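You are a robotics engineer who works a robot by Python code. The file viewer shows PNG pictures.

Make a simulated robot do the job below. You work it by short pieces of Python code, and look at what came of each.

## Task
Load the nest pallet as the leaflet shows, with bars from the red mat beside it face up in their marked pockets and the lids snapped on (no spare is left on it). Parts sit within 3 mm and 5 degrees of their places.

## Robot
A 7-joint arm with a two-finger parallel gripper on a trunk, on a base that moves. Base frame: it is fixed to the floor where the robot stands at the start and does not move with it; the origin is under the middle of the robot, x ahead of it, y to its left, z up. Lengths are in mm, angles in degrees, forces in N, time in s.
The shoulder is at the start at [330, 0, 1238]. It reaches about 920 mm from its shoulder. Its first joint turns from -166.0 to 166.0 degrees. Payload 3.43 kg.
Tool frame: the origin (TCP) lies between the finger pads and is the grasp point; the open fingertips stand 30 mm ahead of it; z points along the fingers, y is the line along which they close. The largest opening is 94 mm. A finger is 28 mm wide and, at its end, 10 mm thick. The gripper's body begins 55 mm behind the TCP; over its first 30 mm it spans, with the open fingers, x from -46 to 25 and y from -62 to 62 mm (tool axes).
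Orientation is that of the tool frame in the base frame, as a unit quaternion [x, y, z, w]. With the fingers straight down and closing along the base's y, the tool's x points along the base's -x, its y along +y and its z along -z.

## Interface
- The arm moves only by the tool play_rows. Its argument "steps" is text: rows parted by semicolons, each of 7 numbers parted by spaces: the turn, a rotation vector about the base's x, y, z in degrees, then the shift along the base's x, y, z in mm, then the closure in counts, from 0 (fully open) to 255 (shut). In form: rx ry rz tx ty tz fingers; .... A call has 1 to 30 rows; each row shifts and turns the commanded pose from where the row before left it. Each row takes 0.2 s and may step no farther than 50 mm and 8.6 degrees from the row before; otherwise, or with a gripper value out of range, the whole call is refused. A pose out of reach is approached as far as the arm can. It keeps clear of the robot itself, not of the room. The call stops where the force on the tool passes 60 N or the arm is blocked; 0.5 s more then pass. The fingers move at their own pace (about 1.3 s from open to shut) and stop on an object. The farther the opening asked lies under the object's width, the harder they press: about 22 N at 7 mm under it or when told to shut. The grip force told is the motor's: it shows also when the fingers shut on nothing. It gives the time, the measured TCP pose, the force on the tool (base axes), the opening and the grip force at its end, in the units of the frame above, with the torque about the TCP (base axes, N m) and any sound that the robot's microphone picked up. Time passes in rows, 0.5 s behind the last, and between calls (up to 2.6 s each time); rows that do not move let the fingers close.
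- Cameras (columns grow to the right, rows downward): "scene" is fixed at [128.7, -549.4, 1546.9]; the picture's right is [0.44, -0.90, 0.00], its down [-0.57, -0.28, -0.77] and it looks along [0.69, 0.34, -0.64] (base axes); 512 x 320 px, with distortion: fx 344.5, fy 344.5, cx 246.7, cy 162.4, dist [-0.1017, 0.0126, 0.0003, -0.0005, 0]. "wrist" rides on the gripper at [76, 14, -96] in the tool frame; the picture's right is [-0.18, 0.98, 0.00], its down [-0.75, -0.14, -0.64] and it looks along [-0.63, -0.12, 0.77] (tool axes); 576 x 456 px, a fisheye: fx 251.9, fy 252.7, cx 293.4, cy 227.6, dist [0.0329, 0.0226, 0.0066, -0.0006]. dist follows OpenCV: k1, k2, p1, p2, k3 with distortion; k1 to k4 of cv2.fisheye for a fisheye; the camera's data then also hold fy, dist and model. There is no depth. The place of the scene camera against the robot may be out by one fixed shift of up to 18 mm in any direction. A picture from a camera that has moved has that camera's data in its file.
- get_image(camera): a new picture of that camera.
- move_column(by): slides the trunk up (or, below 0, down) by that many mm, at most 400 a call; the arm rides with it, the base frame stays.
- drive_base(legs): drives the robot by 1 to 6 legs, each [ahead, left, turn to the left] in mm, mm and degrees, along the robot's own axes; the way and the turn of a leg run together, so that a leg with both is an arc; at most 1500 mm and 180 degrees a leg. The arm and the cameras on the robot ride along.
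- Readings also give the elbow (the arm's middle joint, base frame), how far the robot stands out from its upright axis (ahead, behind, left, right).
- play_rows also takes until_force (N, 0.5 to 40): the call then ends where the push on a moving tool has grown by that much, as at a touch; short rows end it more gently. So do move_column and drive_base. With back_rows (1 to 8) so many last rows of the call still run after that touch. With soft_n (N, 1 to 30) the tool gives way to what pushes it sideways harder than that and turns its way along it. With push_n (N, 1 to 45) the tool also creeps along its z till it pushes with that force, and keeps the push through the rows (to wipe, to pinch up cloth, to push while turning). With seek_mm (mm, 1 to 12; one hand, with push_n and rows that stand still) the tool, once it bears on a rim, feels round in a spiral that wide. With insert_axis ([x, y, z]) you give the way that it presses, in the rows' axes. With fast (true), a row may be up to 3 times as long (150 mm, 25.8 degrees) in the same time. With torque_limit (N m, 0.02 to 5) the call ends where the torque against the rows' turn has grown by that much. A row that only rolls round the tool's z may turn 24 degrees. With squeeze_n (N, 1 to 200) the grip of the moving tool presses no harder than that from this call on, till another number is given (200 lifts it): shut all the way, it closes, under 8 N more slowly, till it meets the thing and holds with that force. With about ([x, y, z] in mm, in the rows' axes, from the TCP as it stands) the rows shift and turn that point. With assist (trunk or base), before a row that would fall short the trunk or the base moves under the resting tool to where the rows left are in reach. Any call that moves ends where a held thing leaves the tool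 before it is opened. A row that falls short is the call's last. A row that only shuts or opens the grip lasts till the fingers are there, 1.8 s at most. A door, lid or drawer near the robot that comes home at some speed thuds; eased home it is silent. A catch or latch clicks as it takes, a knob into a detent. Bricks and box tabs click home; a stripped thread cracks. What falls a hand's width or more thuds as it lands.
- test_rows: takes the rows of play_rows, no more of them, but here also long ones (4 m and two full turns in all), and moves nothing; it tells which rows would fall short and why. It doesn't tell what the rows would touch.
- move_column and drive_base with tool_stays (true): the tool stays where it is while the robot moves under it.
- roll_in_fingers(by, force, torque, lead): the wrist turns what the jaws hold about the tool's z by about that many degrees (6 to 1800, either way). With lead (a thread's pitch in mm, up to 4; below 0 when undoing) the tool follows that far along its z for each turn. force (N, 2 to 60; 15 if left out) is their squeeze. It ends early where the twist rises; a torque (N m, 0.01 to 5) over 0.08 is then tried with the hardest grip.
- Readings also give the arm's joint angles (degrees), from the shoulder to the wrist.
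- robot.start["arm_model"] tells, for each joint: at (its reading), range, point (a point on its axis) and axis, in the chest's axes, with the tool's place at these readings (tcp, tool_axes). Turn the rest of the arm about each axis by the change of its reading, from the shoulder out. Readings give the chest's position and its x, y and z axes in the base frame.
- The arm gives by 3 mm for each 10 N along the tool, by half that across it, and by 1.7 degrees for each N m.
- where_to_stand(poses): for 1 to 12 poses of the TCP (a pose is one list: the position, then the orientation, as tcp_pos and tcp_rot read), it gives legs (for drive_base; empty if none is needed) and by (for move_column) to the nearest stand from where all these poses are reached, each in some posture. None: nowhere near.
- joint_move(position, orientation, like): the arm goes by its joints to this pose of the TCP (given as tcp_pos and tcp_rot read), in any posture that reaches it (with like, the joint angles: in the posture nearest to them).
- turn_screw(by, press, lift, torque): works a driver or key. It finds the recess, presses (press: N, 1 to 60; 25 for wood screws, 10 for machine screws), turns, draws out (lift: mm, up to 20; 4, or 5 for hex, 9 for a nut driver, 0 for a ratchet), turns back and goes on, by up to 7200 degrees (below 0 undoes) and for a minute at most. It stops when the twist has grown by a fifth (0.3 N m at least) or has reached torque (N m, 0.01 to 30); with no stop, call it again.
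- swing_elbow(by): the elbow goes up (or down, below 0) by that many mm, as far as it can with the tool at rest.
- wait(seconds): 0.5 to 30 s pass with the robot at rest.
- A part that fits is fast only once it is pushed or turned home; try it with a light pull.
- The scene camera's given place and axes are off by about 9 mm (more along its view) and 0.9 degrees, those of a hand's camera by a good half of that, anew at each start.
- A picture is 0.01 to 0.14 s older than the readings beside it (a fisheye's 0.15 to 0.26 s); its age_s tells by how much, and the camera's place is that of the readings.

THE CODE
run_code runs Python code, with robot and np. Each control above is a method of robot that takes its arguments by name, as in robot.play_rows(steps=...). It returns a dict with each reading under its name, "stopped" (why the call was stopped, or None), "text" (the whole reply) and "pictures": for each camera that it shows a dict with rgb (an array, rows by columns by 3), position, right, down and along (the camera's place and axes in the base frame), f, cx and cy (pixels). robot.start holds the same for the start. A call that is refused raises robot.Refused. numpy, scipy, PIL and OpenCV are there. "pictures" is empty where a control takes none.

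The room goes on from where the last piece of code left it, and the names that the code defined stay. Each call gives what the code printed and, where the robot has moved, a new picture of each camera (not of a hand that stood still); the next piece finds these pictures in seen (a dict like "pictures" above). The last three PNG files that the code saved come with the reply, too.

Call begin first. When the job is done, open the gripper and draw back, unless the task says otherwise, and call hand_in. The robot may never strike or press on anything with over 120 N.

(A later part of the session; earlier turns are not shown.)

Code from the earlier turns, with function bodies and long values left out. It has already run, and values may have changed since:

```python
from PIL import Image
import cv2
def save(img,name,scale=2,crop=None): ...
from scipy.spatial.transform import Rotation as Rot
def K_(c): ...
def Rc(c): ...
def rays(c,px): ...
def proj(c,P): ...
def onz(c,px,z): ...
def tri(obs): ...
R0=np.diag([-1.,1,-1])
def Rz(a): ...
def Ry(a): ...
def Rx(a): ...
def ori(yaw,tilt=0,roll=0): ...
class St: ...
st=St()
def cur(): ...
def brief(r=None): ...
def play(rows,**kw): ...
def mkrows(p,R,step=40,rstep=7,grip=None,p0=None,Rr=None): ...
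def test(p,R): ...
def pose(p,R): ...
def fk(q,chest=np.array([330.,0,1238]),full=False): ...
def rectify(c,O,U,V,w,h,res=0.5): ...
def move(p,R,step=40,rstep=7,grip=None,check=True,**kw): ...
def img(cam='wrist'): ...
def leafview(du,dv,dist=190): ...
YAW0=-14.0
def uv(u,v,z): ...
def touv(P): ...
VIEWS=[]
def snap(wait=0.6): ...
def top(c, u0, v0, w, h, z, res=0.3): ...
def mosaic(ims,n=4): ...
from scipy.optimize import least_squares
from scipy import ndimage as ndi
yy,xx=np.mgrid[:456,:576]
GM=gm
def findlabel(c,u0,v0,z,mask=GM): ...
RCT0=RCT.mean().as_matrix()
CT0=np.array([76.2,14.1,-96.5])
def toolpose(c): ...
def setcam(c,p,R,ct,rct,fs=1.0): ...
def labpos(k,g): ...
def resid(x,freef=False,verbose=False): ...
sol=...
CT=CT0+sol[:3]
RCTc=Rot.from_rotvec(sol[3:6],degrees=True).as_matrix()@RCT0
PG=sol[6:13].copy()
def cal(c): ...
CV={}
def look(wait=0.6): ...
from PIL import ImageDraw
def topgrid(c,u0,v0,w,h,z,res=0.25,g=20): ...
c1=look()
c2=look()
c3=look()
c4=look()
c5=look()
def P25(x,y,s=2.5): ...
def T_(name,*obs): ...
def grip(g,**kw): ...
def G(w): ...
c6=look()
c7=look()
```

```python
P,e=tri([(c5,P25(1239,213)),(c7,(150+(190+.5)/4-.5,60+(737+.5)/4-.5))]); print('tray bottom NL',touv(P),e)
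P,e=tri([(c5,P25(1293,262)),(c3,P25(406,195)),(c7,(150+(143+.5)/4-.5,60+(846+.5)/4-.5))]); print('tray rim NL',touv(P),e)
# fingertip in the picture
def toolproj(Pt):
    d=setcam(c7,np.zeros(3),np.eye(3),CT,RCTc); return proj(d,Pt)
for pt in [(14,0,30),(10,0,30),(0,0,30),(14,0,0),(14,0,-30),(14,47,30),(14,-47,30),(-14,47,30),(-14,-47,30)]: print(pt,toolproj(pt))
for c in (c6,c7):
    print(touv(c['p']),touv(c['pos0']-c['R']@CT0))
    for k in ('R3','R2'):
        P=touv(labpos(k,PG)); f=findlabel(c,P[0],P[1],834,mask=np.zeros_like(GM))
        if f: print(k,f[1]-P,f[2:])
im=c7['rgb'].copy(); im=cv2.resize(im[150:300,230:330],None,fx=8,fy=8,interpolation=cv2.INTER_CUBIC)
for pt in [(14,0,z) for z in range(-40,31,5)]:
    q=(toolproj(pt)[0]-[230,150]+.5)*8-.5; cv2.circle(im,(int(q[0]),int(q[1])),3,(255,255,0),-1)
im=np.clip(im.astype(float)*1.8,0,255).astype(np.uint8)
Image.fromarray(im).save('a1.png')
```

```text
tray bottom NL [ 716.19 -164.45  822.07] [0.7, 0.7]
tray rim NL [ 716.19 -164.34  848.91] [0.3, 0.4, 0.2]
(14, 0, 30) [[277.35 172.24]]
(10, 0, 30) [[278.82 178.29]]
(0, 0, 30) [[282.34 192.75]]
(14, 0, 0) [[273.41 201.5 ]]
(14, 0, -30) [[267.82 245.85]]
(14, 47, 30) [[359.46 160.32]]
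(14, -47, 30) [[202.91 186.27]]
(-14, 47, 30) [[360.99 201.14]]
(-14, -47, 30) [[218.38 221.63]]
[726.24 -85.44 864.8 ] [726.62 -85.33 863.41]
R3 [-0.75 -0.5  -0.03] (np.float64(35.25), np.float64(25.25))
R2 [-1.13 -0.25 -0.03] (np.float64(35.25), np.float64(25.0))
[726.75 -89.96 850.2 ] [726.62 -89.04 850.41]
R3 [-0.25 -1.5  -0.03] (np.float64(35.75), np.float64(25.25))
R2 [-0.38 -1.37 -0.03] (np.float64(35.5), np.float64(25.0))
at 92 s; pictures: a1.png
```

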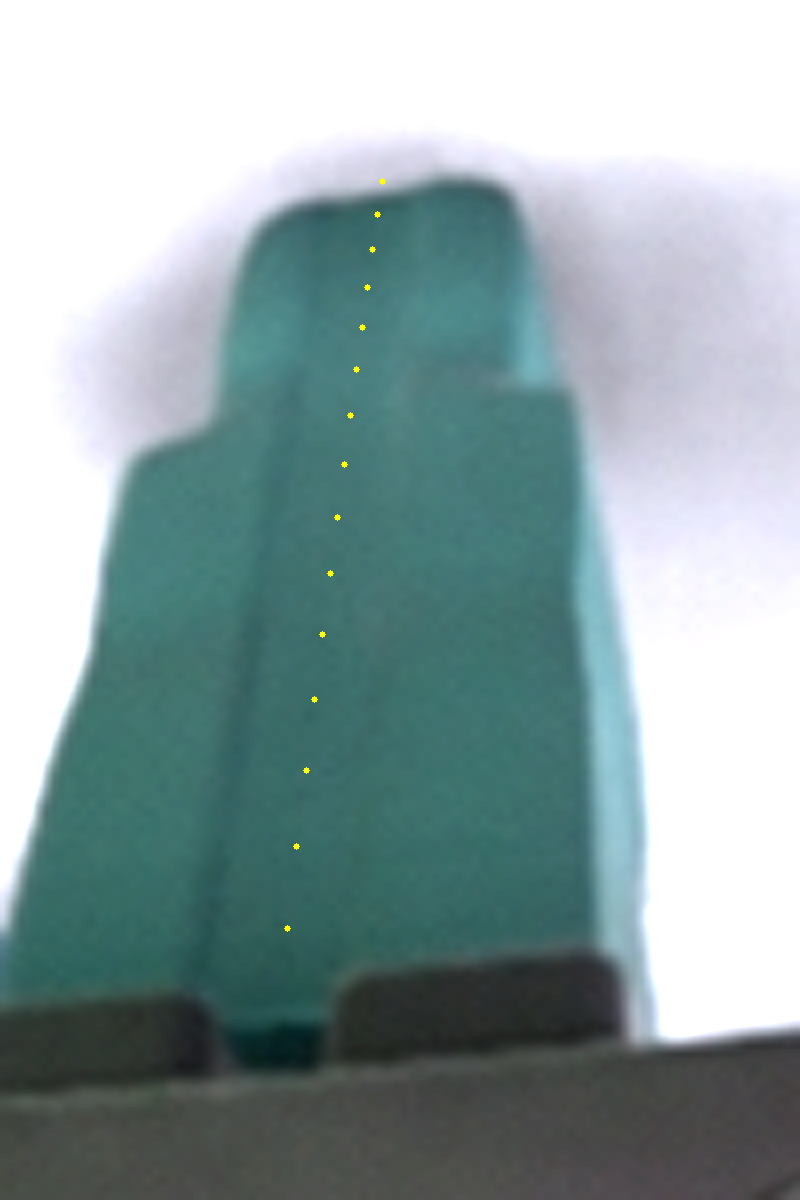

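```python
BODY=np.zeros((456,576),np.uint8)
cv2.fillPoly(BODY,[np.array([(112,291),(70,420),(70,456),(485,456),(450,335),(425,262),(300,276),(200,286)],np.int32)],1)
BODY[np.hypot(xx-293.4,yy-227.6)>286]=1; BODY[:3]=1; BODY[:,:3]=1; BODY[:,-3:]=1
def gmask(w):
    d=setcam(VIEWS[0],np.zeros(3),np.eye(3),CT,RCTc); m=np.zeros_like(BODY)
    for sg in (1,-1):
        for (z0,z1,t,xw) in [(5,30,10,14),(-10,5,14,14),(-25,-10,15,14),(-40,-25,16,14),(-55,-40,20,18)]:
            pts=[(x,sg*y,z) for x in(-xw,0,xw) for y in (w/2-1,w/2+t) for z in (z0,z1)]
            cv2.fillConvexPoly(m,cv2.convexHull(np.round(proj(d,pts)).astype(np.int32)),1)
    return cv2.dilate(m,np.ones((7,7),np.uint8))|BODY
def chan(c,name):
    key='ch_'+name
    if key not in c:
        a=c['rgb'].astype(np.float32)
        if name=='lum': x=a.mean(2)
        elif name=='chroma': x=a.max(2)-a.min(2)
        elif name=='blue': x=(a[...,2]-a[...,0])
        elif name=='red': x=a[...,0]
        elif name=='orange': x=a[...,0]-a[...,2]
        elif name=='green': x=a[...,1]
        c[key]=x
    return c[key]
def measure(c,X,T,O,ch,pol,rng,thr=4):
    if 'mask' not in c: c['mask']=gmask(c['w'])
    p=proj(c,X); t=proj(c,X+T*0.3)-p; t/=np.linalg.norm(t,axis=1)[:,None]
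    n=np.stack([-t[:,1],t[:,0]],1); sg=np.sign(((proj(c,X+O*0.3)-p)*n).sum(1)); n*=sg[:,None]
    s=np.arange(-rng-2,rng+2.01,0.25); prof=0; bad=0
    for dt in (-1,0,1):
        q=(p[:,None,:]+s[None,:,None]*n[:,None,:]+dt*t[:,None,:]).astype(np.float32)
        prof=prof+cv2.remap(chan(c,ch),q[...,0],q[...,1],cv2.INTER_CUBIC)/3
        bad=bad+cv2.remap(c['mask'],q[...,0],q[...,1],cv2.INTER_NEAREST,borderValue=1).sum(1)
    g=ndi.gaussian_filter1d(prof,2.0,axis=1,order=1,mode='nearest')*4
    g=np.abs(g) if pol==0 else g*pol
    gi=g[:,8:-8]; k=np.argmax(gi,1)+8; r=np.arange(len(k))
    a,b,d=g[r,k-1],g[r,k],g[r,k+1]
    ok=(b>thr)&(b>=a)&(b>=d)&(bad==0)
    off=s[k]+0.25*np.clip(0.5*(a-d)/np.minimum(a-2*b+d,-1e-6),-1,1)
    return p+off[:,None]*n,n,ok
def seg(a,b,out,step=3,marg=3):
    a=np.array(a,float);b=np.array(b,float);L=np.linalg.norm(b-a);t=(b-a)/L
    s=np.linspace(marg,L-marg,max(2,int((L-2*marg)/step)+1))
    return a+s[:,None]*t,np.tile(t,(len(s),1)),np.tile(np.array(out,float),(len(s),1))
def circ(cn,r,n=20):
    a=np.linspace(0,2*np.pi,n,endpoint=False); o=np.stack([np.cos(a),np.sin(a),0*a],1)
    return np.array(cn,float)+r*o,np.stack([-o[:,1],o[:,0],0*a],1),o
def cat(L): return tuple(np.vstack([l[i] for l in L]) for i in range(3))
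def rect(cx,cy,z,a,b,step=3,marg=3):
    return cat([seg((cx+a,cy-b,z),(cx+a,cy+b,z),(1,0,0),step,marg),seg((cx-a,cy-b,z),(cx-a,cy+b,z),(-1,0,0),step,marg),
                seg((cx-a,cy+b,z),(cx+a,cy+b,z),(0,1,0),step,marg),seg((cx-a,cy-b,z),(cx+a,cy-b,z),(0,-1,0),step,marg)])
def xf(E,p,R): return E[0]@R.T+p,E[1]@R.T,E[2]@R.T
def labeledges(g,la=12.6,lb=17.7):
    E=[]
    for du in (g[6],g[5],-g[5],-g[6]):
        for dv in (g[4],-g[4]): E.append(rect(du,dv,0,la,lb,4,3.5) if False else cat([(lambda e:(e[0]*[la,lb,1]/[12.6,17.7,1]+[du,dv,0],e[1],e[2]))(LRECT)]))
    return xf(cat(E),uv(g[0],g[1],g[2]),Rz(YAW0+g[3]))
LRECT=rect(0,0,0,12.6,17.7,4,3.5)
CV[c6['id']]=c6; CV[c7['id']]=c7
ids2=[i for i in CV if i<=14 or i in (15,16,17,c6['id'],c7['id'])]
MEAS={}
for i in ids2:
    E=labeledges(PG); m,n,ok=measure(CV[i],*E,'chroma',-1,2.5,8); MEAS[i]=(m,n,ok)
    r=((m-proj(CV[i],E[0]))*n).sum(1)[ok]; print(i,ok.sum(),r.mean().round(2),r.std().round(2),end=' ; ')
TP={i:toolpose(VIEWS[i]) for i in ids2}
def resid2(x,verbose=False):
    ct=CT0+x[:3]; rct=Rot.from_rotvec(x[3:6],degrees=True).as_matrix()@RCT0; g=x[6:13]
    E=labeledges(g,x[13],x[14]); out=[]; pr=[x[:3]/6,x[3:6]/0.8,[(x[2]+0.65)/0.4]]
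    for n_,i in enumerate(ids2):
        p,R=TP[i]; e=x[16+6*n_:22+6*n_]
        cam=setcam(VIEWS[i],p+e[:3],Rot.from_rotvec(e[3:],degrees=True).as_matrix()@R,ct,rct)
        m,n,ok=MEAS[i]; r=(((proj(cam,E[0])-m)*n).sum(1)+x[15])[ok]/0.25
        out.append(np.sign(r)*np.sqrt(np.log1p(r*r))); pr+=[e[:3]/0.55,e[3:]/0.05]
    if verbose: print('med',np.median(np.abs(np.concatenate(out)))*0.25)
    return np.concatenate(out+pr)
x0=np.zeros(16+6*len(ids2)); x0[:13]=sol[:13]; x0[13:15]=12.6,17.7
s=least_squares(resid2,x0); resid2(s.x,True); sol2=s.x
print(s.x[:16]); print(np.sqrt(np.diag(np.linalg.inv(s.jac.T@s.jac)))[:16]); print(s.x[16:].reshape(-1,6).std(0))
```

```text
0 107 0.02 0.18 ; 1 149 -0.01 0.19 ; 2 165 0.02 0.19 ; 3 156 0.0 0.29 ; 4 105 0.0 0.26 ; 5 143 0.02 0.23 ; 6 81 -0.08 0.31 ; 7 147 0.02 0.21 ; 8 156 0.07 0.28 ; 9 141 0.02 0.24 ; 10 159 0.05 0.25 ; 11 141 0.09 0.2 ; 12 154 -0.03 0.23 ; 13 177 0.03 0.25 ; 14 136 -0.08 0.22 ; 15 153 -0.1 0.7 ; 16 145 -0.12 0.45 ; 17 175 -0.02 0.25 ; 23 104 0.04 0.92 ; 24 99 0.13 0.96 ; med 0.11821399745597795
[  0.97   8.09  -0.98   0.48   0.32  -0.3  848.74 180.68 832.65   0.49 143.78  43.38 104.19  13.01  18.16  -0.31]
[0.31 0.3  0.36 0.02 0.02 0.04 0.31 0.31 0.42 0.04 0.11 0.04 0.08 0.03 0.03 0.02]
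[0.42 0.47 0.54 0.03 0.02 0.04]
at 92 s; pictures: none, as the robot has not moved
```

```python
CT=CT0+sol2[:3]; RCTc=Rot.from_rotvec(sol2[3:6],degrees=True).as_matrix()@RCT0; PG=sol2[6:13].copy()
LE=labeledges(PG,sol2[13]-0.0,sol2[14]-0.0); LBIAS=sol2[15]
PO=uv(*PG[:3]); PR=Rz(YAW0+PG[3]); PYAW=YAW0+PG[3]
def pal(a,b,z=0): return PO+PR@np.array([a,b,z],float)
def topal(P): return (np.asarray(P)-PO)@PR
def refine(c,verbose=False,E=None):
    p0,R0_=toolpose(c); E=E or LE; x=np.zeros(6)
    def camx(x): 
        d=setcam(c,p0+x[:3],Rot.from_rotvec(x[3:],degrees=True).as_matrix()@R0_,CT,RCTc); d['tp']=p0+x[:3]; d['tR']=Rot.from_rotvec(x[3:],degrees=True).as_matrix()@R0_; return d
    chan(c,'chroma'); c['mask']=c.get('mask',gmask(c['w']))
    for rng in (4,1.5):
        m,n,ok=measure(camx(x),*E,'chroma',-1,rng,8)
        if ok.sum()<15: return cal(c)
        def f(x):
            r=(((proj(camx(x),E[0])-m)*n).sum(1)+LBIAS)[ok]/0.3
            return np.r_[np.sign(r)*np.sqrt(np.log1p(r*r)),x[:3]/0.55,x[3:]/0.05]
        s=least_squares(f,x); x=s.x
    if verbose: print('refine n',ok.sum(),'dx',x,'med',np.median(np.abs(s.fun[:-6]))*0.3)
    return camx(x)
def ypr(R): return Rot.from_matrix(R@R0).as_euler('ZYX',degrees=True)
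def show(c): print('pal',topal(c['tp']),'ypr',ypr(c['tR'])-[PYAW,0,0])
for i in list(CV): CV[i]=cal(VIEWS[i])
c1,c2,c3,c4,c5=[CV[c['id']] for c in (c1,c2,c3,c4,c5)]
move(uv(760,-40,950),ori(YAW0-40,0),grip=G(30))
move(pal(20,66,75),ori(PYAW-90,0)); c=refine(look(),True); show(c); print(st.r['joint angles']); cp1=c
for d in [(1,0,0),(1,0,0),(-1,0,0),(-1,0,0),(0,1,0),(0,1,0),(0,-1,0),(0,-1,0),(0,0,-5),(0,0,-5),(0,0,5),(0,0,5)]:
    play([[0,0,0]+list(PR@np.array(d,float))+[st.grip]]); c=refine(look()); print(d,end=' '); show(c)
```

```text
refine n 104 dx [-0.26 -0.   -0.7  -0.01  0.01  0.  ] med 0.18089239871157328
pal [17.67 66.75 76.16] ypr [-89.91  -0.14  -0.18]
[-92.6, 87.1, 118.7, 85.6, -89.2, -61.4, 95.2]
(1, 0, 0) pal [20.12 66.19 75.35] ypr [-89.89  -0.14  -0.25]
(1, 0, 0) pal [20.91 67.   75.06] ypr [-89.89  -0.17  -0.2 ]
(-1, 0, 0) pal [20.21 66.43 74.72] ypr [-89.91  -0.15  -0.21]
(-1, 0, 0) pal [20.22 66.48 74.75] ypr [-89.91  -0.15  -0.21]
(0, 1, 0) pal [19.49 67.95 74.2 ] ypr [-89.9   -0.19  -0.21]
(0, 1, 0) pal [20.42 68.67 73.8 ] ypr [-89.9   -0.18  -0.23]
(0, -1, 0) pal [20.32 67.34 73.37] ypr [-89.9   -0.12  -0.22]
(0, -1, 0) pal [19.59 66.95 74.11] ypr [-89.92  -0.16  -0.21]
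(0, 0, -5) pal [19.78 67.01 69.71] ypr [-89.91  -0.15  -0.22]
(0, 0, -5) pal [19.13 66.56 63.46] ypr [-89.92  -0.1   -0.2 ]
(0, 0, 5) pal [19.34 67.04 68.71] ypr [-89.9   -0.19  -0.26]
(0, 0, 5) pal [19.33 65.66 74.19] ypr [-89.91  -0.15  -0.25]
at 110 s; pictures: scene, wrist
```

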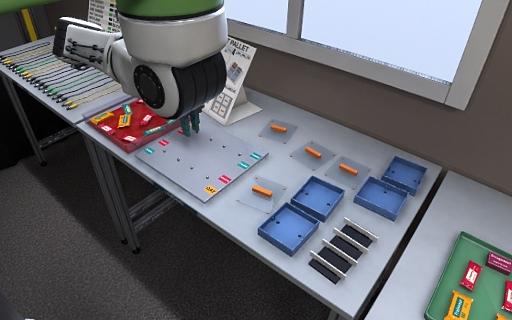

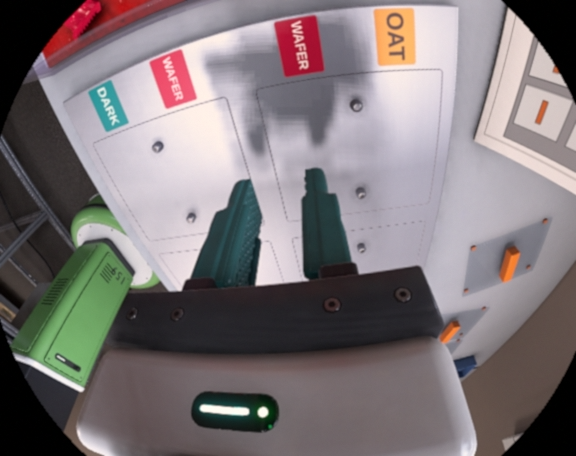

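```python
def gridimg(c,O,R,a0,b0,w,h,z,res=0.1,g=5):
    U=R[:,0];V=R[:,1]
    im=Image.fromarray(rectify(c,O+R@np.array([a0+h/2,b0+w/2,z]),-V,-U,w,h,res)); d=ImageDraw.Draw(im)
    for v in np.arange(np.ceil((b0-w/2)/g)*g,b0+w/2,g):
        x=(b0+w/2-v)/res; d.line([(x,0),(x,8)],fill=(255,255,0)); d.text((x+2,8),'%d'%v,fill=(255,255,0))
        for u in np.arange(np.ceil((a0-h/2)/g)*g,a0+h/2,g):
            y=(a0+h/2-u)/res; d.line([(x-2,y),(x+2,y)],fill=(0,255,0)); d.line([(x,y-2),(x,y+2)],fill=(0,255,0))
    for u in np.arange(np.ceil((a0-h/2)/g)*g,a0+h/2,g):
        y=(a0+h/2-u)/res; d.line([(0,y),(8,y)],fill=(255,255,0)); d.text((10,y-5),'%d'%u,fill=(255,255,0))
    return np.array(im)
def pg(c,a0,b0,w,h,z=0,res=0.1,g=5): return gridimg(c,PO,PR,a0,b0,w,h,z,res,g)
def sv(a,name='a.png'): Image.fromarray(a).save(name)
v8=refine(VIEWS[8]); v9=refine(VIEWS[9]); v10=refine(VIEWS[10]); v11=refine(VIEWS[11])
ims=[pg(cc,a,b,30,30,0,0.08) for cc,a,b in [(c,74,101),(c,74,31),(c,-74,101),(c,-74,31),(v11,-74,101),(v11,-74,31),(v10,-74,-31),(v10,-74,-101),(v8,74,101),(v8,74,31),(v9,74,31),(v9,74,-101)]]
sv(mosaic(ims,4))
```

```text
at 110 s; pictures: a.png
```

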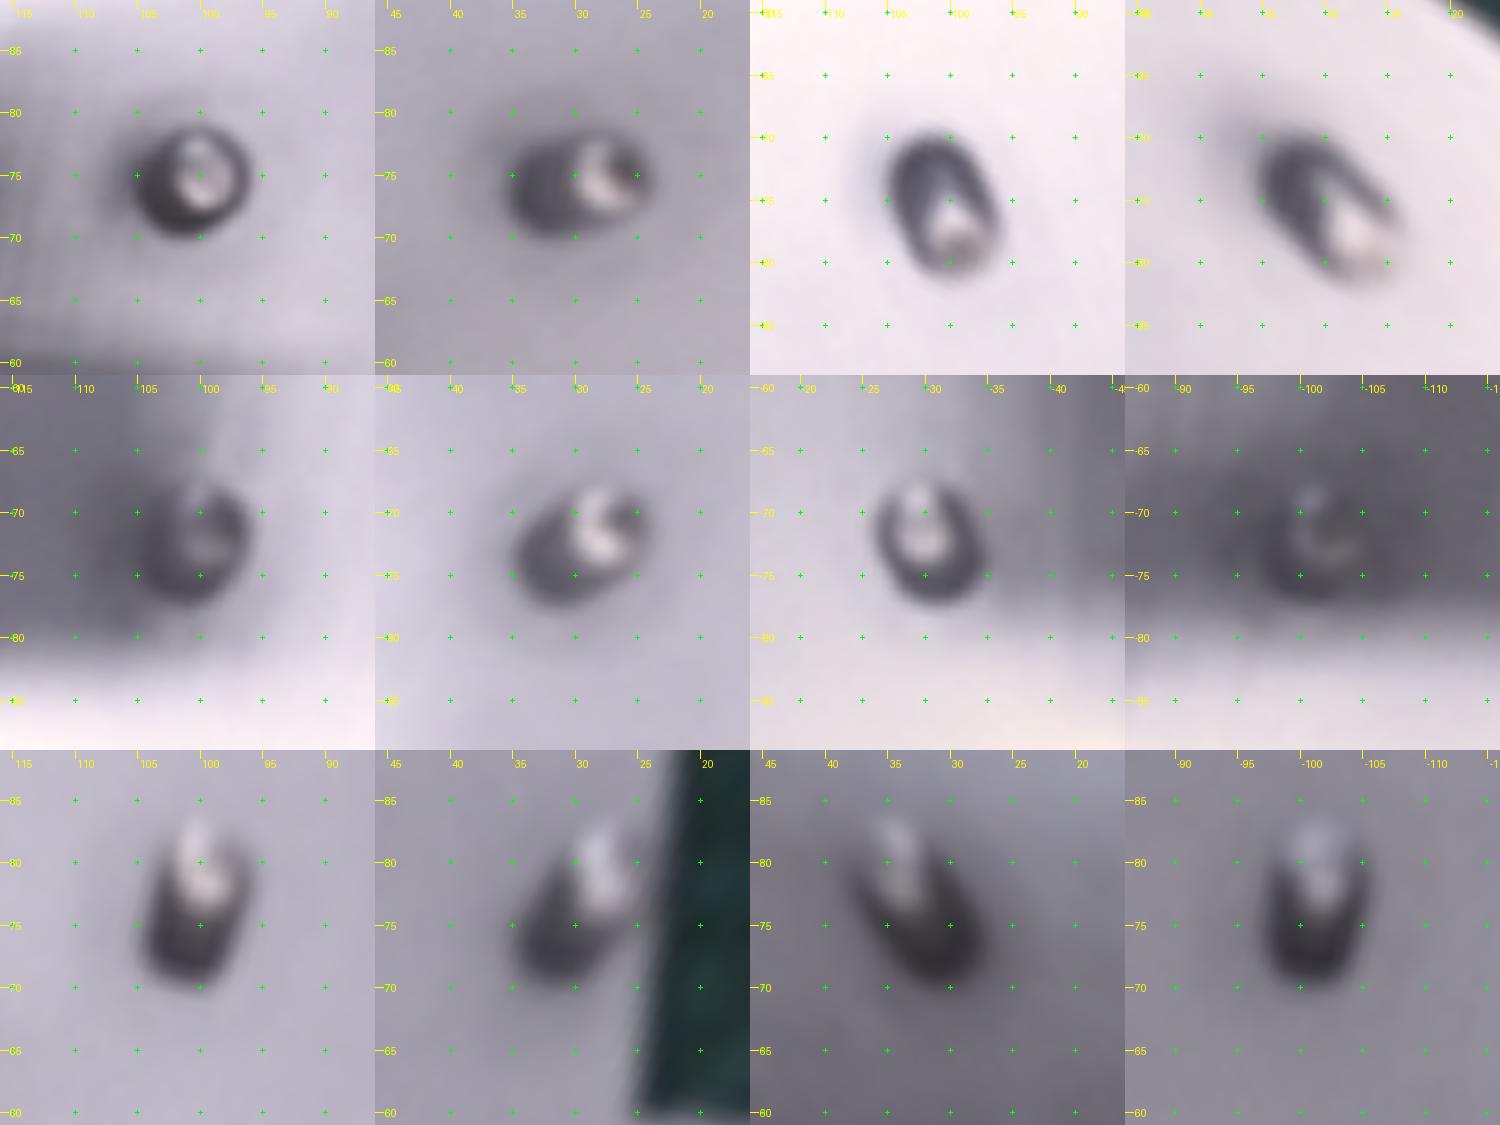

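```python
ZT=820.6
def boxvis(X,cl,a,b,H):
    # is local point X (inside an open box) visible from local camera cl
    t=(H-X[:,2])/(cl[2]-X[:,2]); Q=X+t[:,None]*(cl-X)
    return (np.abs(Q[:,0])<a-1.5)&(np.abs(Q[:,1])<b-1.5)
def tray_groups(d,cl,d0=None):
    a,b,H,t,zf,hr,hs=d; a0,b0,H0,t0,zf0,hr0,hs0=(d if d0 is None else d0)
    Gs=[]; sil=[]; inner=[]
    for ax,sg in [(0,1),(0,-1),(1,1),(1,-1)]:
        o=np.zeros(3); o[ax]=sg; tn=np.zeros(3); tn[1-ax]=1
        h=(a,b)[ax]; h0=(a0,b0)[ax]; L=(b0,a0)[ax]
        s=np.arange(-L+5,L-4.9,3.0)[:,None]
        outer_vis=sg*cl[ax]>h0
        sil.append((o*h+tn*s+[0,0,0 if outer_vis else H],np.tile(tn,(len(s),1)),np.tile(o if not outer_vis else o+[0,0,-1],(len(s),1))))
        if sg*cl[ax]<h0-25:
            s2=s[np.abs(s[:,0])>(9 if ax==1 else -1)]
            inner.append((o*(h-t)+tn*s2+[0,0,H],np.tile(tn,(len(s2),1)),np.tile(o,(len(s2),1))))
    Gs.append((cat(sil),'blue',-1,5))
    if inner: Gs.append((cat(inner),'lum',1,5))
    hl=[]
    for sg in (1,-1):
        e0=circ((0,sg*hs0,zf0),hr0,24); vis=boxvis(e0[0],cl,a0-t0,b0-t0,H0); e=circ((0,sg*hs,zf),hr,24)
        hl.append(tuple(x[vis] for x in e))
    hl=cat(hl)
    if len(hl[0]): Gs.append((hl,'blue',1,4))
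    return Gs
def robust(r): return np.sign(r)*np.sqrt(np.log1p(r*r))
def drawE(c,Es,name=None,scale=3,crop=None,meas=None):
    im=cv2.resize(c['rgb'],None,fx=scale,fy=scale,interpolation=cv2.INTER_CUBIC)
    for X in Es:
        for q in proj(c,X): cv2.circle(im,(int(round((q[0]+.5)*scale-.5)),int(round((q[1]+.5)*scale-.5))),1,(255,255,0),-1)
    if crop is None: crop=(60,0,516,300)
    im=im[crop[1]*scale:crop[3]*scale,crop[0]*scale:crop[2]*scale]
    if name: sv(im,name)
    return im
def fitmodel(cams,groups,p0,R0m,d0,pose_sig,d_sig,cam_sig=(0.55,0.05),rngs=(5,2.5,1.5),verbose=True):
    nd=len(d0); x=np.zeros(6+nd+6*len(cams)); d0=np.array(d0,float)
    sig=np.r_[pose_sig,d_sig,np.tile([cam_sig[0]]*3+[cam_sig[1]]*3,len(cams))].astype(float); free=sig>0
    def unpack(x):
        p=p0+x[:3]; R=Rot.from_rotvec(x[3:6],degrees=True).as_matrix()@R0m; d=d0+x[6:6+nd]; cs=[]
        for k,c in enumerate(cams):
            e=x[6+nd+6*k:12+nd+6*k]
            cs.append(setcam(c,c['tp']+e[:3],Rot.from_rotvec(e[3:],degrees=True).as_matrix()@c['tR'],CT,RCTc))
        return p,R,d,cs
    for c in cams:
        for ch in ('blue','lum','chroma','orange','red','green'): chan(c,ch)
        if 'mask' not in c: c['mask']=gmask(c['w'])
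    for rng in rngs:
        p,R,dd,cs=unpack(x); M=[]
        for c in cs:
            cl=(c['position']-p)@R
            M.append((cl,[measure(c,*xf(E,p,R),ch,pol,rng,thr) for E,ch,pol,thr in groups(dd,cl)]))
        def f(y):
            xx_=x.copy(); xx_[free]=y; p,R,d,cs=unpack(xx_); out=[]
            for c,(cl,ms) in zip(cs,M):
                for (E,ch,pol,thr),(m,n,ok) in zip(groups(d,cl,dd),ms):
                    if ok.any(): out.append(robust(((proj(c,E[0][ok]@R.T+p)-m[ok])*n[ok]).sum(1)/max(0.35,rng/5)))
            return np.concatenate(out+[y/sig[free]])
        s=least_squares(f,x[free]); x[free]=s.x
    p,R,d,cs=unpack(x)
    if verbose:
        sd=np.zeros(len(x)); sd[free]=np.sqrt(np.diag(np.linalg.inv(s.jac.T@s.jac)))
        print('fit n',[[int(m[2].sum()) for m in ms] for cl,ms in M],'med px %.2f'%(np.median(np.abs(s.fun[:-free.sum()]))*0.35),'sd',sd[:6])
    return p,R,d,cs
TD=[61.5,54,27,2.5,6,4.8,35]
p,R,d,cs=fitmodel([c1,c2,c3,c4,c5],tray_groups,uv(776.7,-218.4,ZT),Rz(YAW0-0.5),TD,[5,5,0,0,0,3],[2,2,2,1,2,1,1])
print(touv(p),Rot.from_matrix(R).as_euler('ZYX',degrees=True),d)
sv(mosaic([drawE(c,[xf(g[0],p,R)[0] for g in tray_groups(d,(c['position']-p)@R)],scale=2,crop=(130,0,530,240)) for c in (cs[1],cs[2],cs[3],cs[4])],2))
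```

```text
fit n [[92, 28, 48], [117, 78, 48], [139, 94, 48], [77, 37, 24], [99, 43, 24]] med px 0.09 sd [0.25 0.25 0.   0.   0.   0.03]
[ 777.01 -219.26  820.6 ] [-14.56   0.     0.  ] [62.25 54.71 25.63  3.09  5.33  3.97 35.06]
at 110 s; pictures: a.png
```

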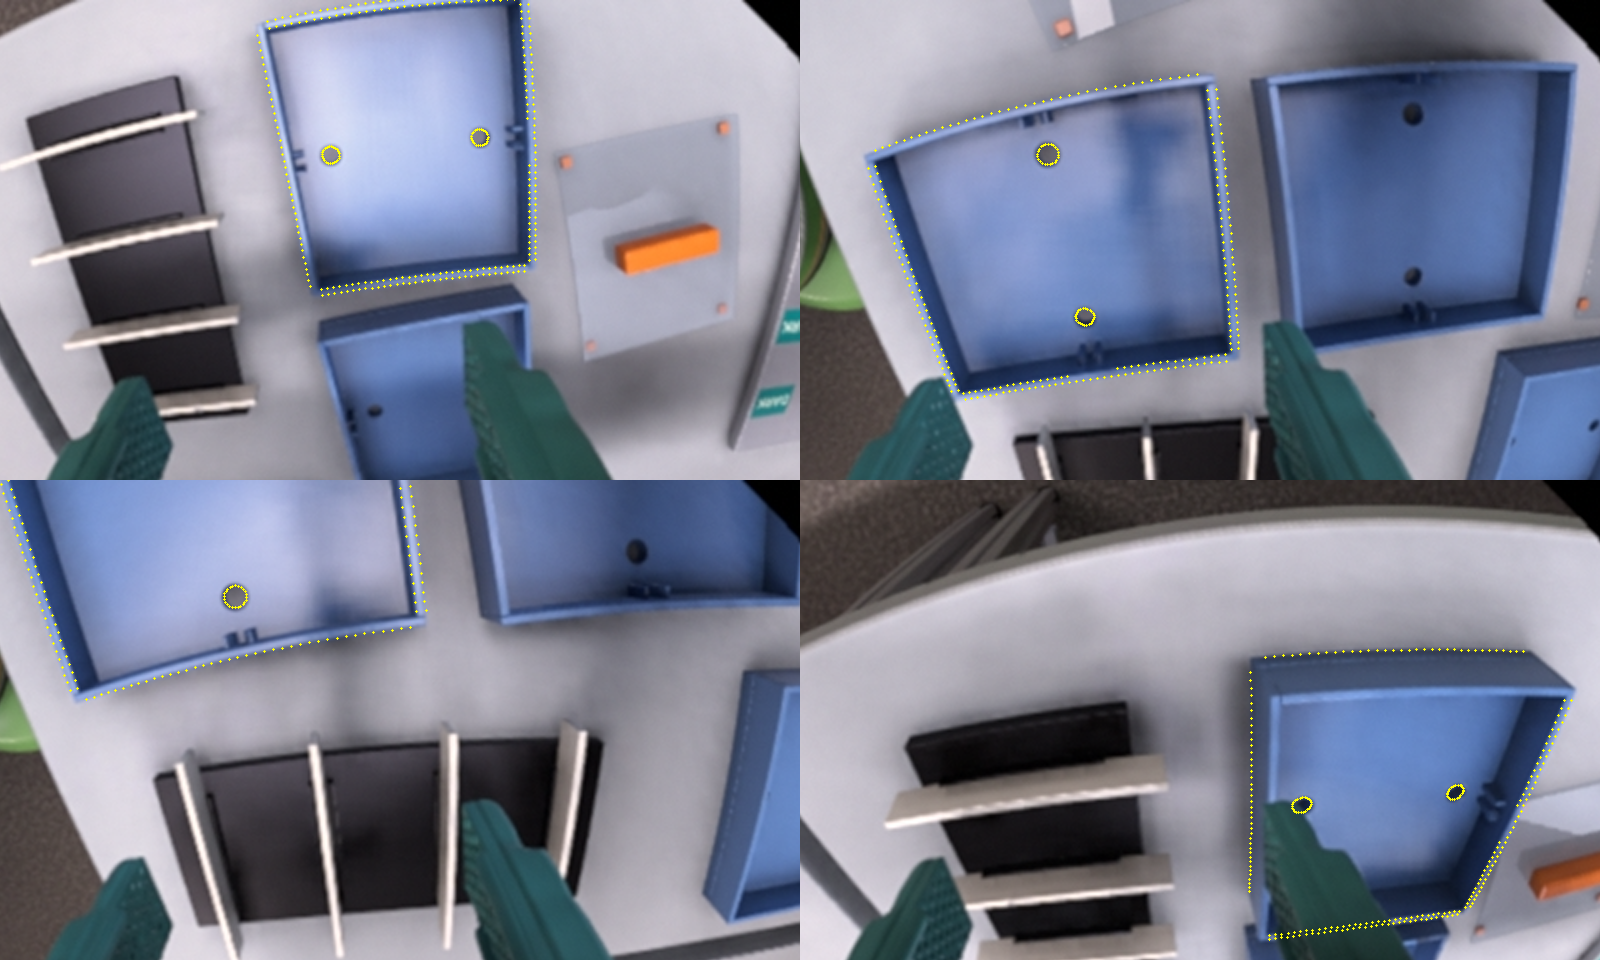

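```python
TD=d.copy(); TRAY={1:(p,R)}
def yawof(R): return np.degrees(np.arctan2(R[1,0],R[0,0]))
def go(p,R,step=40,rstep=7,grip=None,frm=None,settle=2,check=True,**kw):
    if check:
        t=test(p,R)
        if 'every row is in reach' not in t: raise Exception(t)
    rows=mkrows(p,R,step,rstep,grip,None if frm is None else frm['tp'],None if frm is None else frm['tR'])
    rows+= [[0]*6+[rows[-1][6]]]*settle
    for i in range(0,len(rows),30):
        r=play(rows[i:i+30],**kw)
        if r['stopped'] or 'out of reach' in r['text']: brief(); raise Exception('stopped')
    return r
def up(z,**kw):
    p,R=cur(); rows=mkrows([p[0],p[1],z],R,kw.pop('step',30)); r=play(rows,**kw)
    if r['stopped'] or 'out of reach' in r['text']: brief(); raise Exception('stopped')
def drive(du,dv):
    h=st.r['robot x, y, heading'][2]; d=Rz(-h)@uv(du,dv,0)
    st.r=robot.drive_base(legs=[[float(d[0]),float(d[1]),0]])
    print('shoulder',touv(st.r['chest position']),st.r['robot x, y, heading'],st.r['stopped'])
def fittray(cams,p,R,full=False,rngs=(5,2.5,1.5),verbose=True):
    sig=[5,5,3,3,3,3] if full else [8,8,0,0,0,5]
    p,R,_,cs=fitmodel(cams,tray_groups,p,R,TD,sig,[0]*7,cam_sig=(0,0) if len(cams)==1 else (0.55,0.05),rngs=rngs,verbose=verbose)
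    return p,R
def drawtray(c,p,R,name='a.png',scale=3): return drawE(c,[xf(g[0],p,R)[0] for g in tray_groups(TD,(c['position']-p)@R)],name,scale)
def traygrasp(p,R,dz=0): return p+R@np.array([-60.8,0,0])+[0,0,38.5+dz],ori(yawof(R)-90)
up(960)
drive(-70,0)
p,R=TRAY[1]
go(*traygrasp(p,R,55),grip=G(26)); c=look(); print(st.r['joint angles'],c['w'])
p,R=fittray([c],p,R); print(touv(p),yawof(R)); TRAY[1]=(p,R); drawtray(c,p,R)
print(traygrasp(p,R,55)[0]-c['tp'],ypr(c['tR']))
```

```text
shoulder [ 489.87 -122.43 1313.3 ] [125.6, -157.7, -14.2] None
[-52.5, 62.8, 112.3, 132.0, -55.5, -93.3, 6.0] 26.1
fit n [[127, 55, 48]] med px 0.16 sd [0.03 0.04 0.   0.   0.   0.05]
[ 777.55 -218.69  820.6 ] -14.449601033742773
[ 1.06  0.63 -2.58] [-104.21    0.18    0.  ]
at 116 s; pictures: scene, wrist, a.png
```

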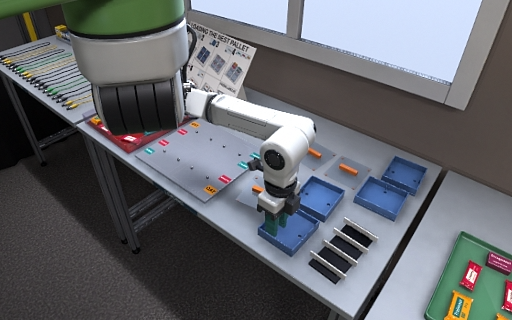

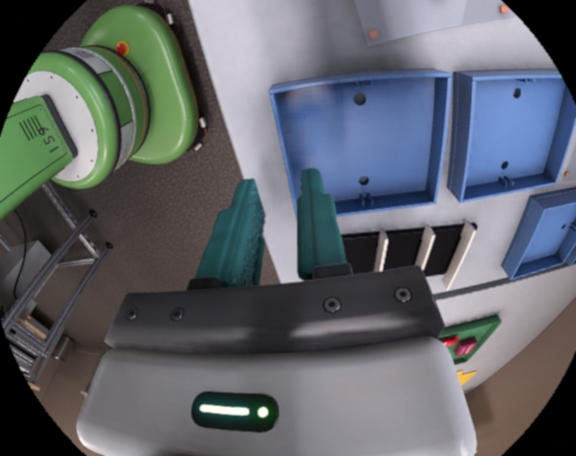

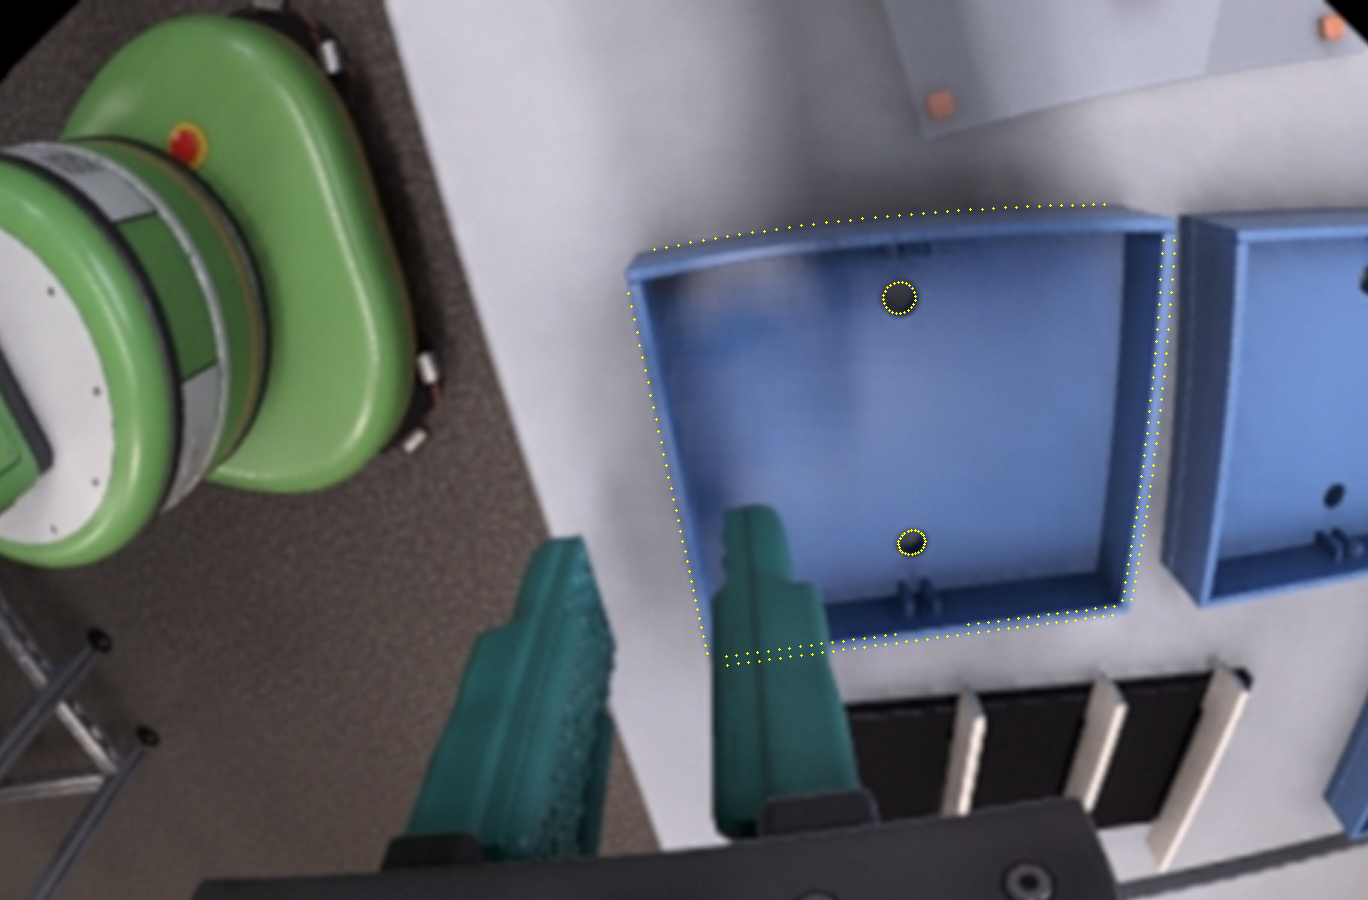

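```python
go(*traygrasp(p,R,8),step=15,frm=c,until_force=6); c=look()
p,R=fittray([c],p,R); print('err',traygrasp(p,R,8)[0]-c['tp'],ypr(c['tR']),yawof(R))
go(*traygrasp(p,R,0),step=4,frm=c,until_force=6); c=look()
p,R=fittray([c],p,R); print('err',traygrasp(p,R,0)[0]-c['tp'],ypr(c['tR']),yawof(R))
grip(255); st.r=robot.wait(seconds=0.6); brief()
play([[0,0,0,0,0,8,255]]*4); c=look(); brief()
def rel(c,p,R): return c['tR'].T@(p-c['tp']),c['tR'].T@R
def absol(c,h): return c['tp']+c['tR']@h[0],c['tR']@h[1]
H0=(np.array([0,60.8,38.5]),ori(-90).T)
p2,R2=fittray([c],*absol(c,H0),full=True); HT=rel(c,p2,R2); print(HT[0],Rot.from_matrix(R2).as_euler('ZYX',degrees=True)); drawtray(c,p2,R2)
```

```text
fit n [[125, 52, 48]] med px 0.16 sd [0.03 0.03 0.   0.   0.   0.04]
err [1.4  0.61 0.16] [-104.59   -0.17    0.2 ] -14.586348035561189
fit n [[101, 51, 39]] med px 0.29 sd [0.04 0.04 0.   0.   0.   0.05]
err [-1.07 -0.23 -1.33] [-104.59   -0.1     0.27] -14.725433983396892
p [644.6, -386.2, 860.5] ypr [-104.63   -0.23    0.11] F [-0.8, -0.2, 1.4] T [0.16, -0.03, 0.02] w 2.8 g 22.1 stop None  | mean force: [-0.09, -0.08, 0.06] | stops so far: 1
p [643.4, -386.1, 890.1] ypr [-104.54   -0.11   -0.23] F [0.0, 1.0, -2.7] T [0.05, 0.11, -0.04] w 2.8 g 22.0 stop None  | mean force: [-0.07, 0.11, -1.64] | stops so far: 1
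fit n [[76, 60, 42]] med px 0.15 sd [0.04 0.04 0.08 0.09 0.11 0.04]
[-0.34 60.63 39.23] [-14.51   0.28  -0.25]
at 124 s; pictures: scene, wrist, a.png
```

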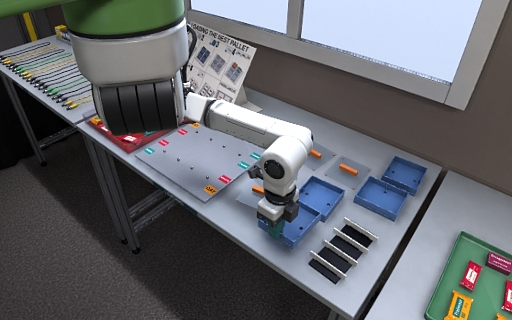

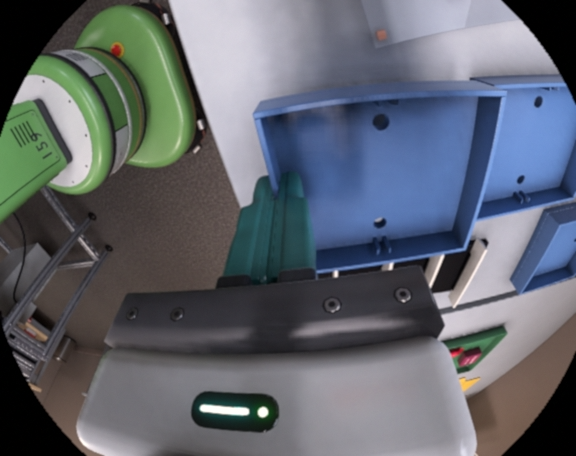

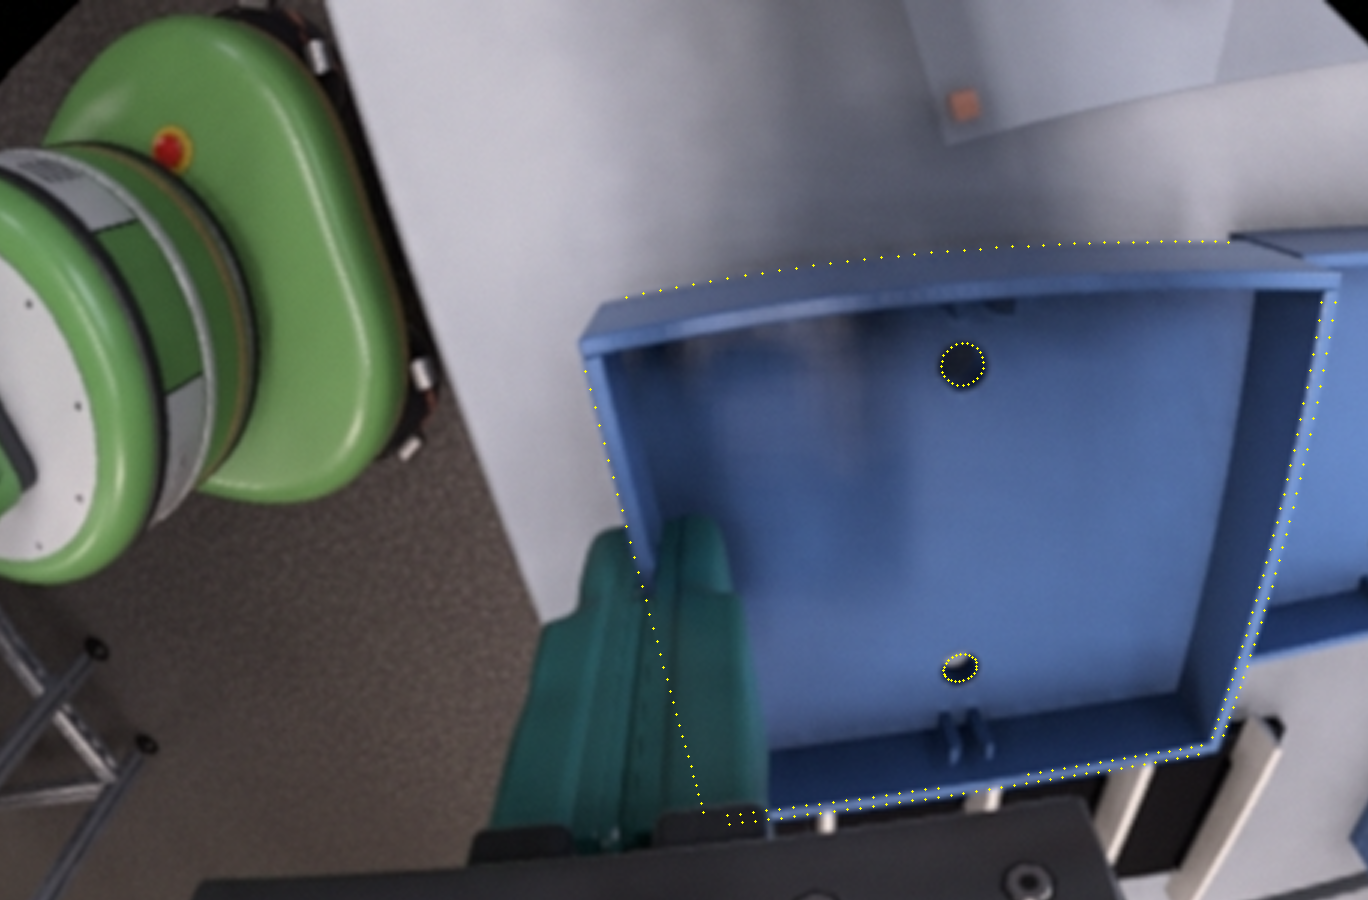

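```python
SLOT={'FL':(73.8,66.2),'FR':(73.8,-66.2),'NL':(-73.8,66.2),'NR':(-73.8,-66.2)}
def toolfor(po,Ro,h):
    Rt=Ro@h[1].T; return po-Rt@h[0],Rt
def objerr(c,h,slot):
    p,R=absol(c,h); e=topal(p)-np.r_[SLOT[slot],0]; a=Rot.from_matrix(PR.T@R).as_euler('ZYX',degrees=True)
    print('obj err',e,'ypr',a); return e,a
up(930)
go(*toolfor(pal(*SLOT['FL'],55),PR,HT),step=35); print(st.r['joint angles'])
go(*toolfor(pal(*SLOT['FL'],16),PR,HT),step=15); c=refine(look(),True)
p2,R2=fittray([c],*absol(c,HT),full=True); HT=rel(c,p2,R2); print(HT[0]); objerr(c,HT,'FL'); _=drawtray(c,p2,R2)
```

```text
[-86.1, 81.4, 107.7, 76.9, -85.2, -70.5, 96.6]
refine n 99 dx [-0.27 -0.95 -0.72 -0.01 -0.01 -0.05] med 0.15133301799495472
fit n [[73, 60, 48]] med px 0.12 sd [0.04 0.06 0.08 0.07 0.1  0.05]
[-0.35 60.59 39.21]
obj err [ 1.29 -1.72 15.49] ypr [-0.33  0.38  0.11]
at 130 s; pictures: scene, wrist, a.png
```

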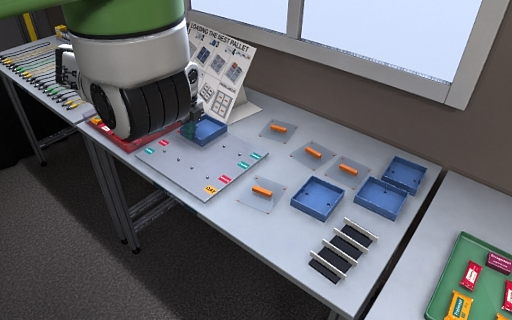

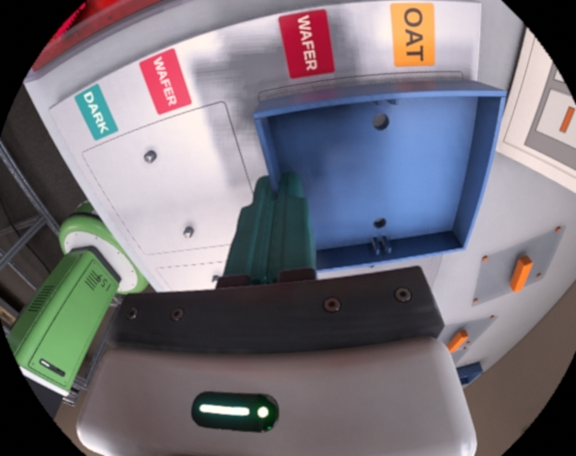

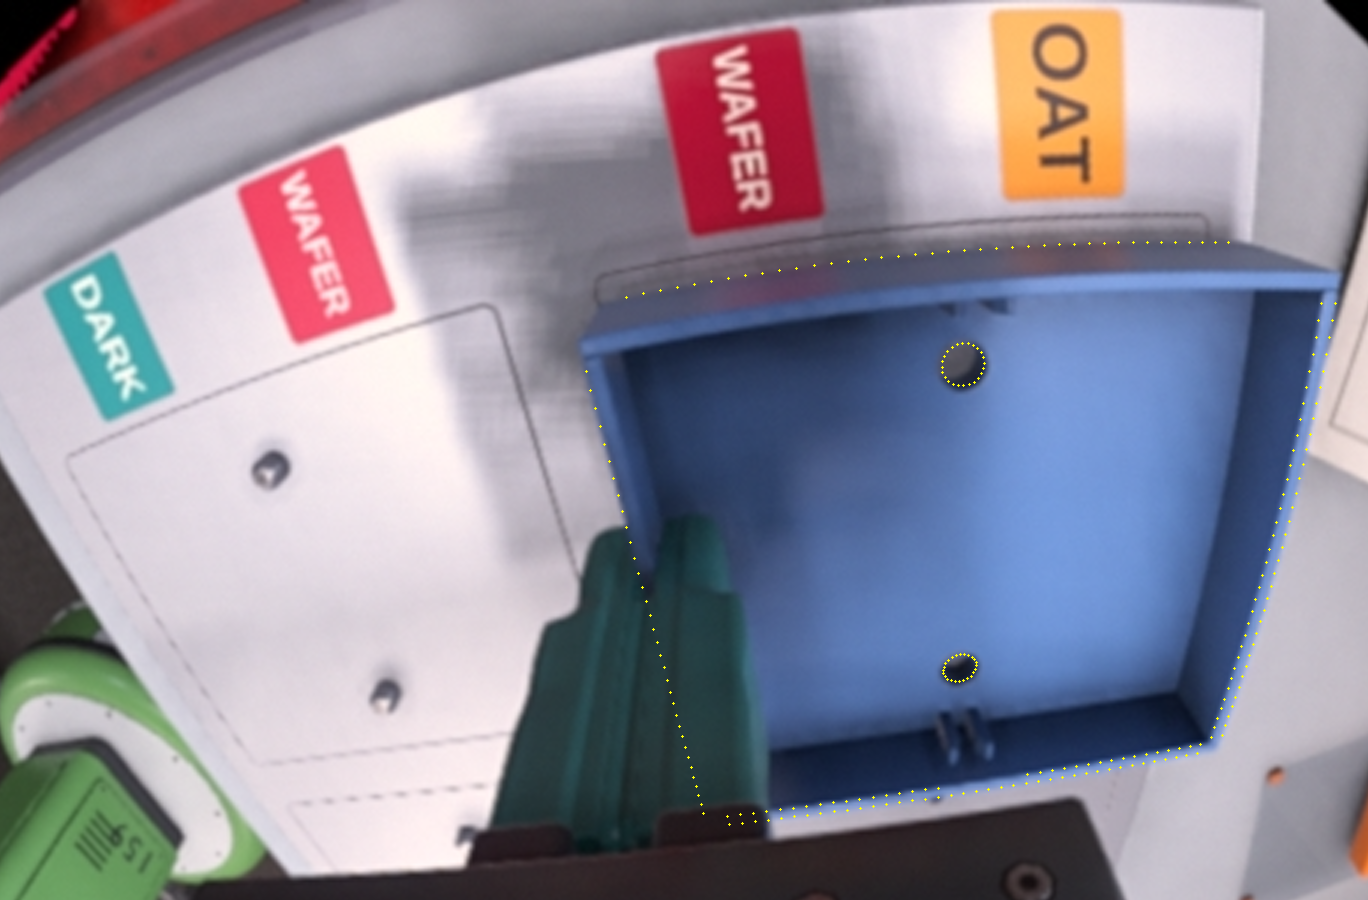

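```python
def servo(slot,h,z,c,tol=0.5,n=4,ref=refine,dxy=(0,0)):
    for i in range(n):
        go(*toolfor(pal(SLOT[slot][0]+dxy[0],SLOT[slot][1]+dxy[1],z),PR,h),step=3,frm=c,check=False,settle=1,until_force=4); c=ref(look())
        e,a=objerr(c,h,slot)
        if np.hypot(e[0]-dxy[0],e[1]-dxy[1])<tol and abs(a[0])<0.3: break
    return c
c=servo('FL',HT,11.5,c)
r=play([[0,0,0,0,0,-1.0,255]]*15,until_force=4); brief(); c=refine(look()); brief()
p2,R2=fittray([c],*absol(c,HT),full=True); print(rel(c,p2,R2)[0]); objerr(c,rel(c,p2,R2),'FL'); _=drawtray(c,p2,R2)
```

```text
obj err [-0.15  0.02 10.33] ypr [0.17 0.09 0.04]
p [895.5, 30.1, 872.7] ypr [-103.4     0.06    0.48] F [1.5, -0.5, -1.6] T [0.04, 0.07, 0.02] w 2.8 g 22.3 stop stopped in row 13: the force on the tool changed by as much as was asked; the commanded pose now lies on the row's line, as far along as the tool got  | joints allow a turn about the tool's z of: [70.0, -270.0] | stops so far: 1 | stopped in row 13: the force on the tool changed by as much as was asked; the commanded pose now lies on the row's line, as far along as the tool got
p [895.5, 29.9, 872.8] ypr [-103.4    -0.18    0.59] F [4.4, -1.1, -2.3] T [-0.02, 0.0, -0.13] w 2.8 g 22.3 stop None  | mean force: [3.16, -0.76, -2.39] | stops so far: 1
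fit n [[63, 59, 48]] med px 0.11 sd [0.04 0.08 0.09 0.07 0.11 0.05]
[-0.57 60.59 39.13]
obj err [-0.14 -0.63  1.55] ypr [ 0.11 -0.35 -0.03]
at 135 s; pictures: scene, wrist, a.png
```

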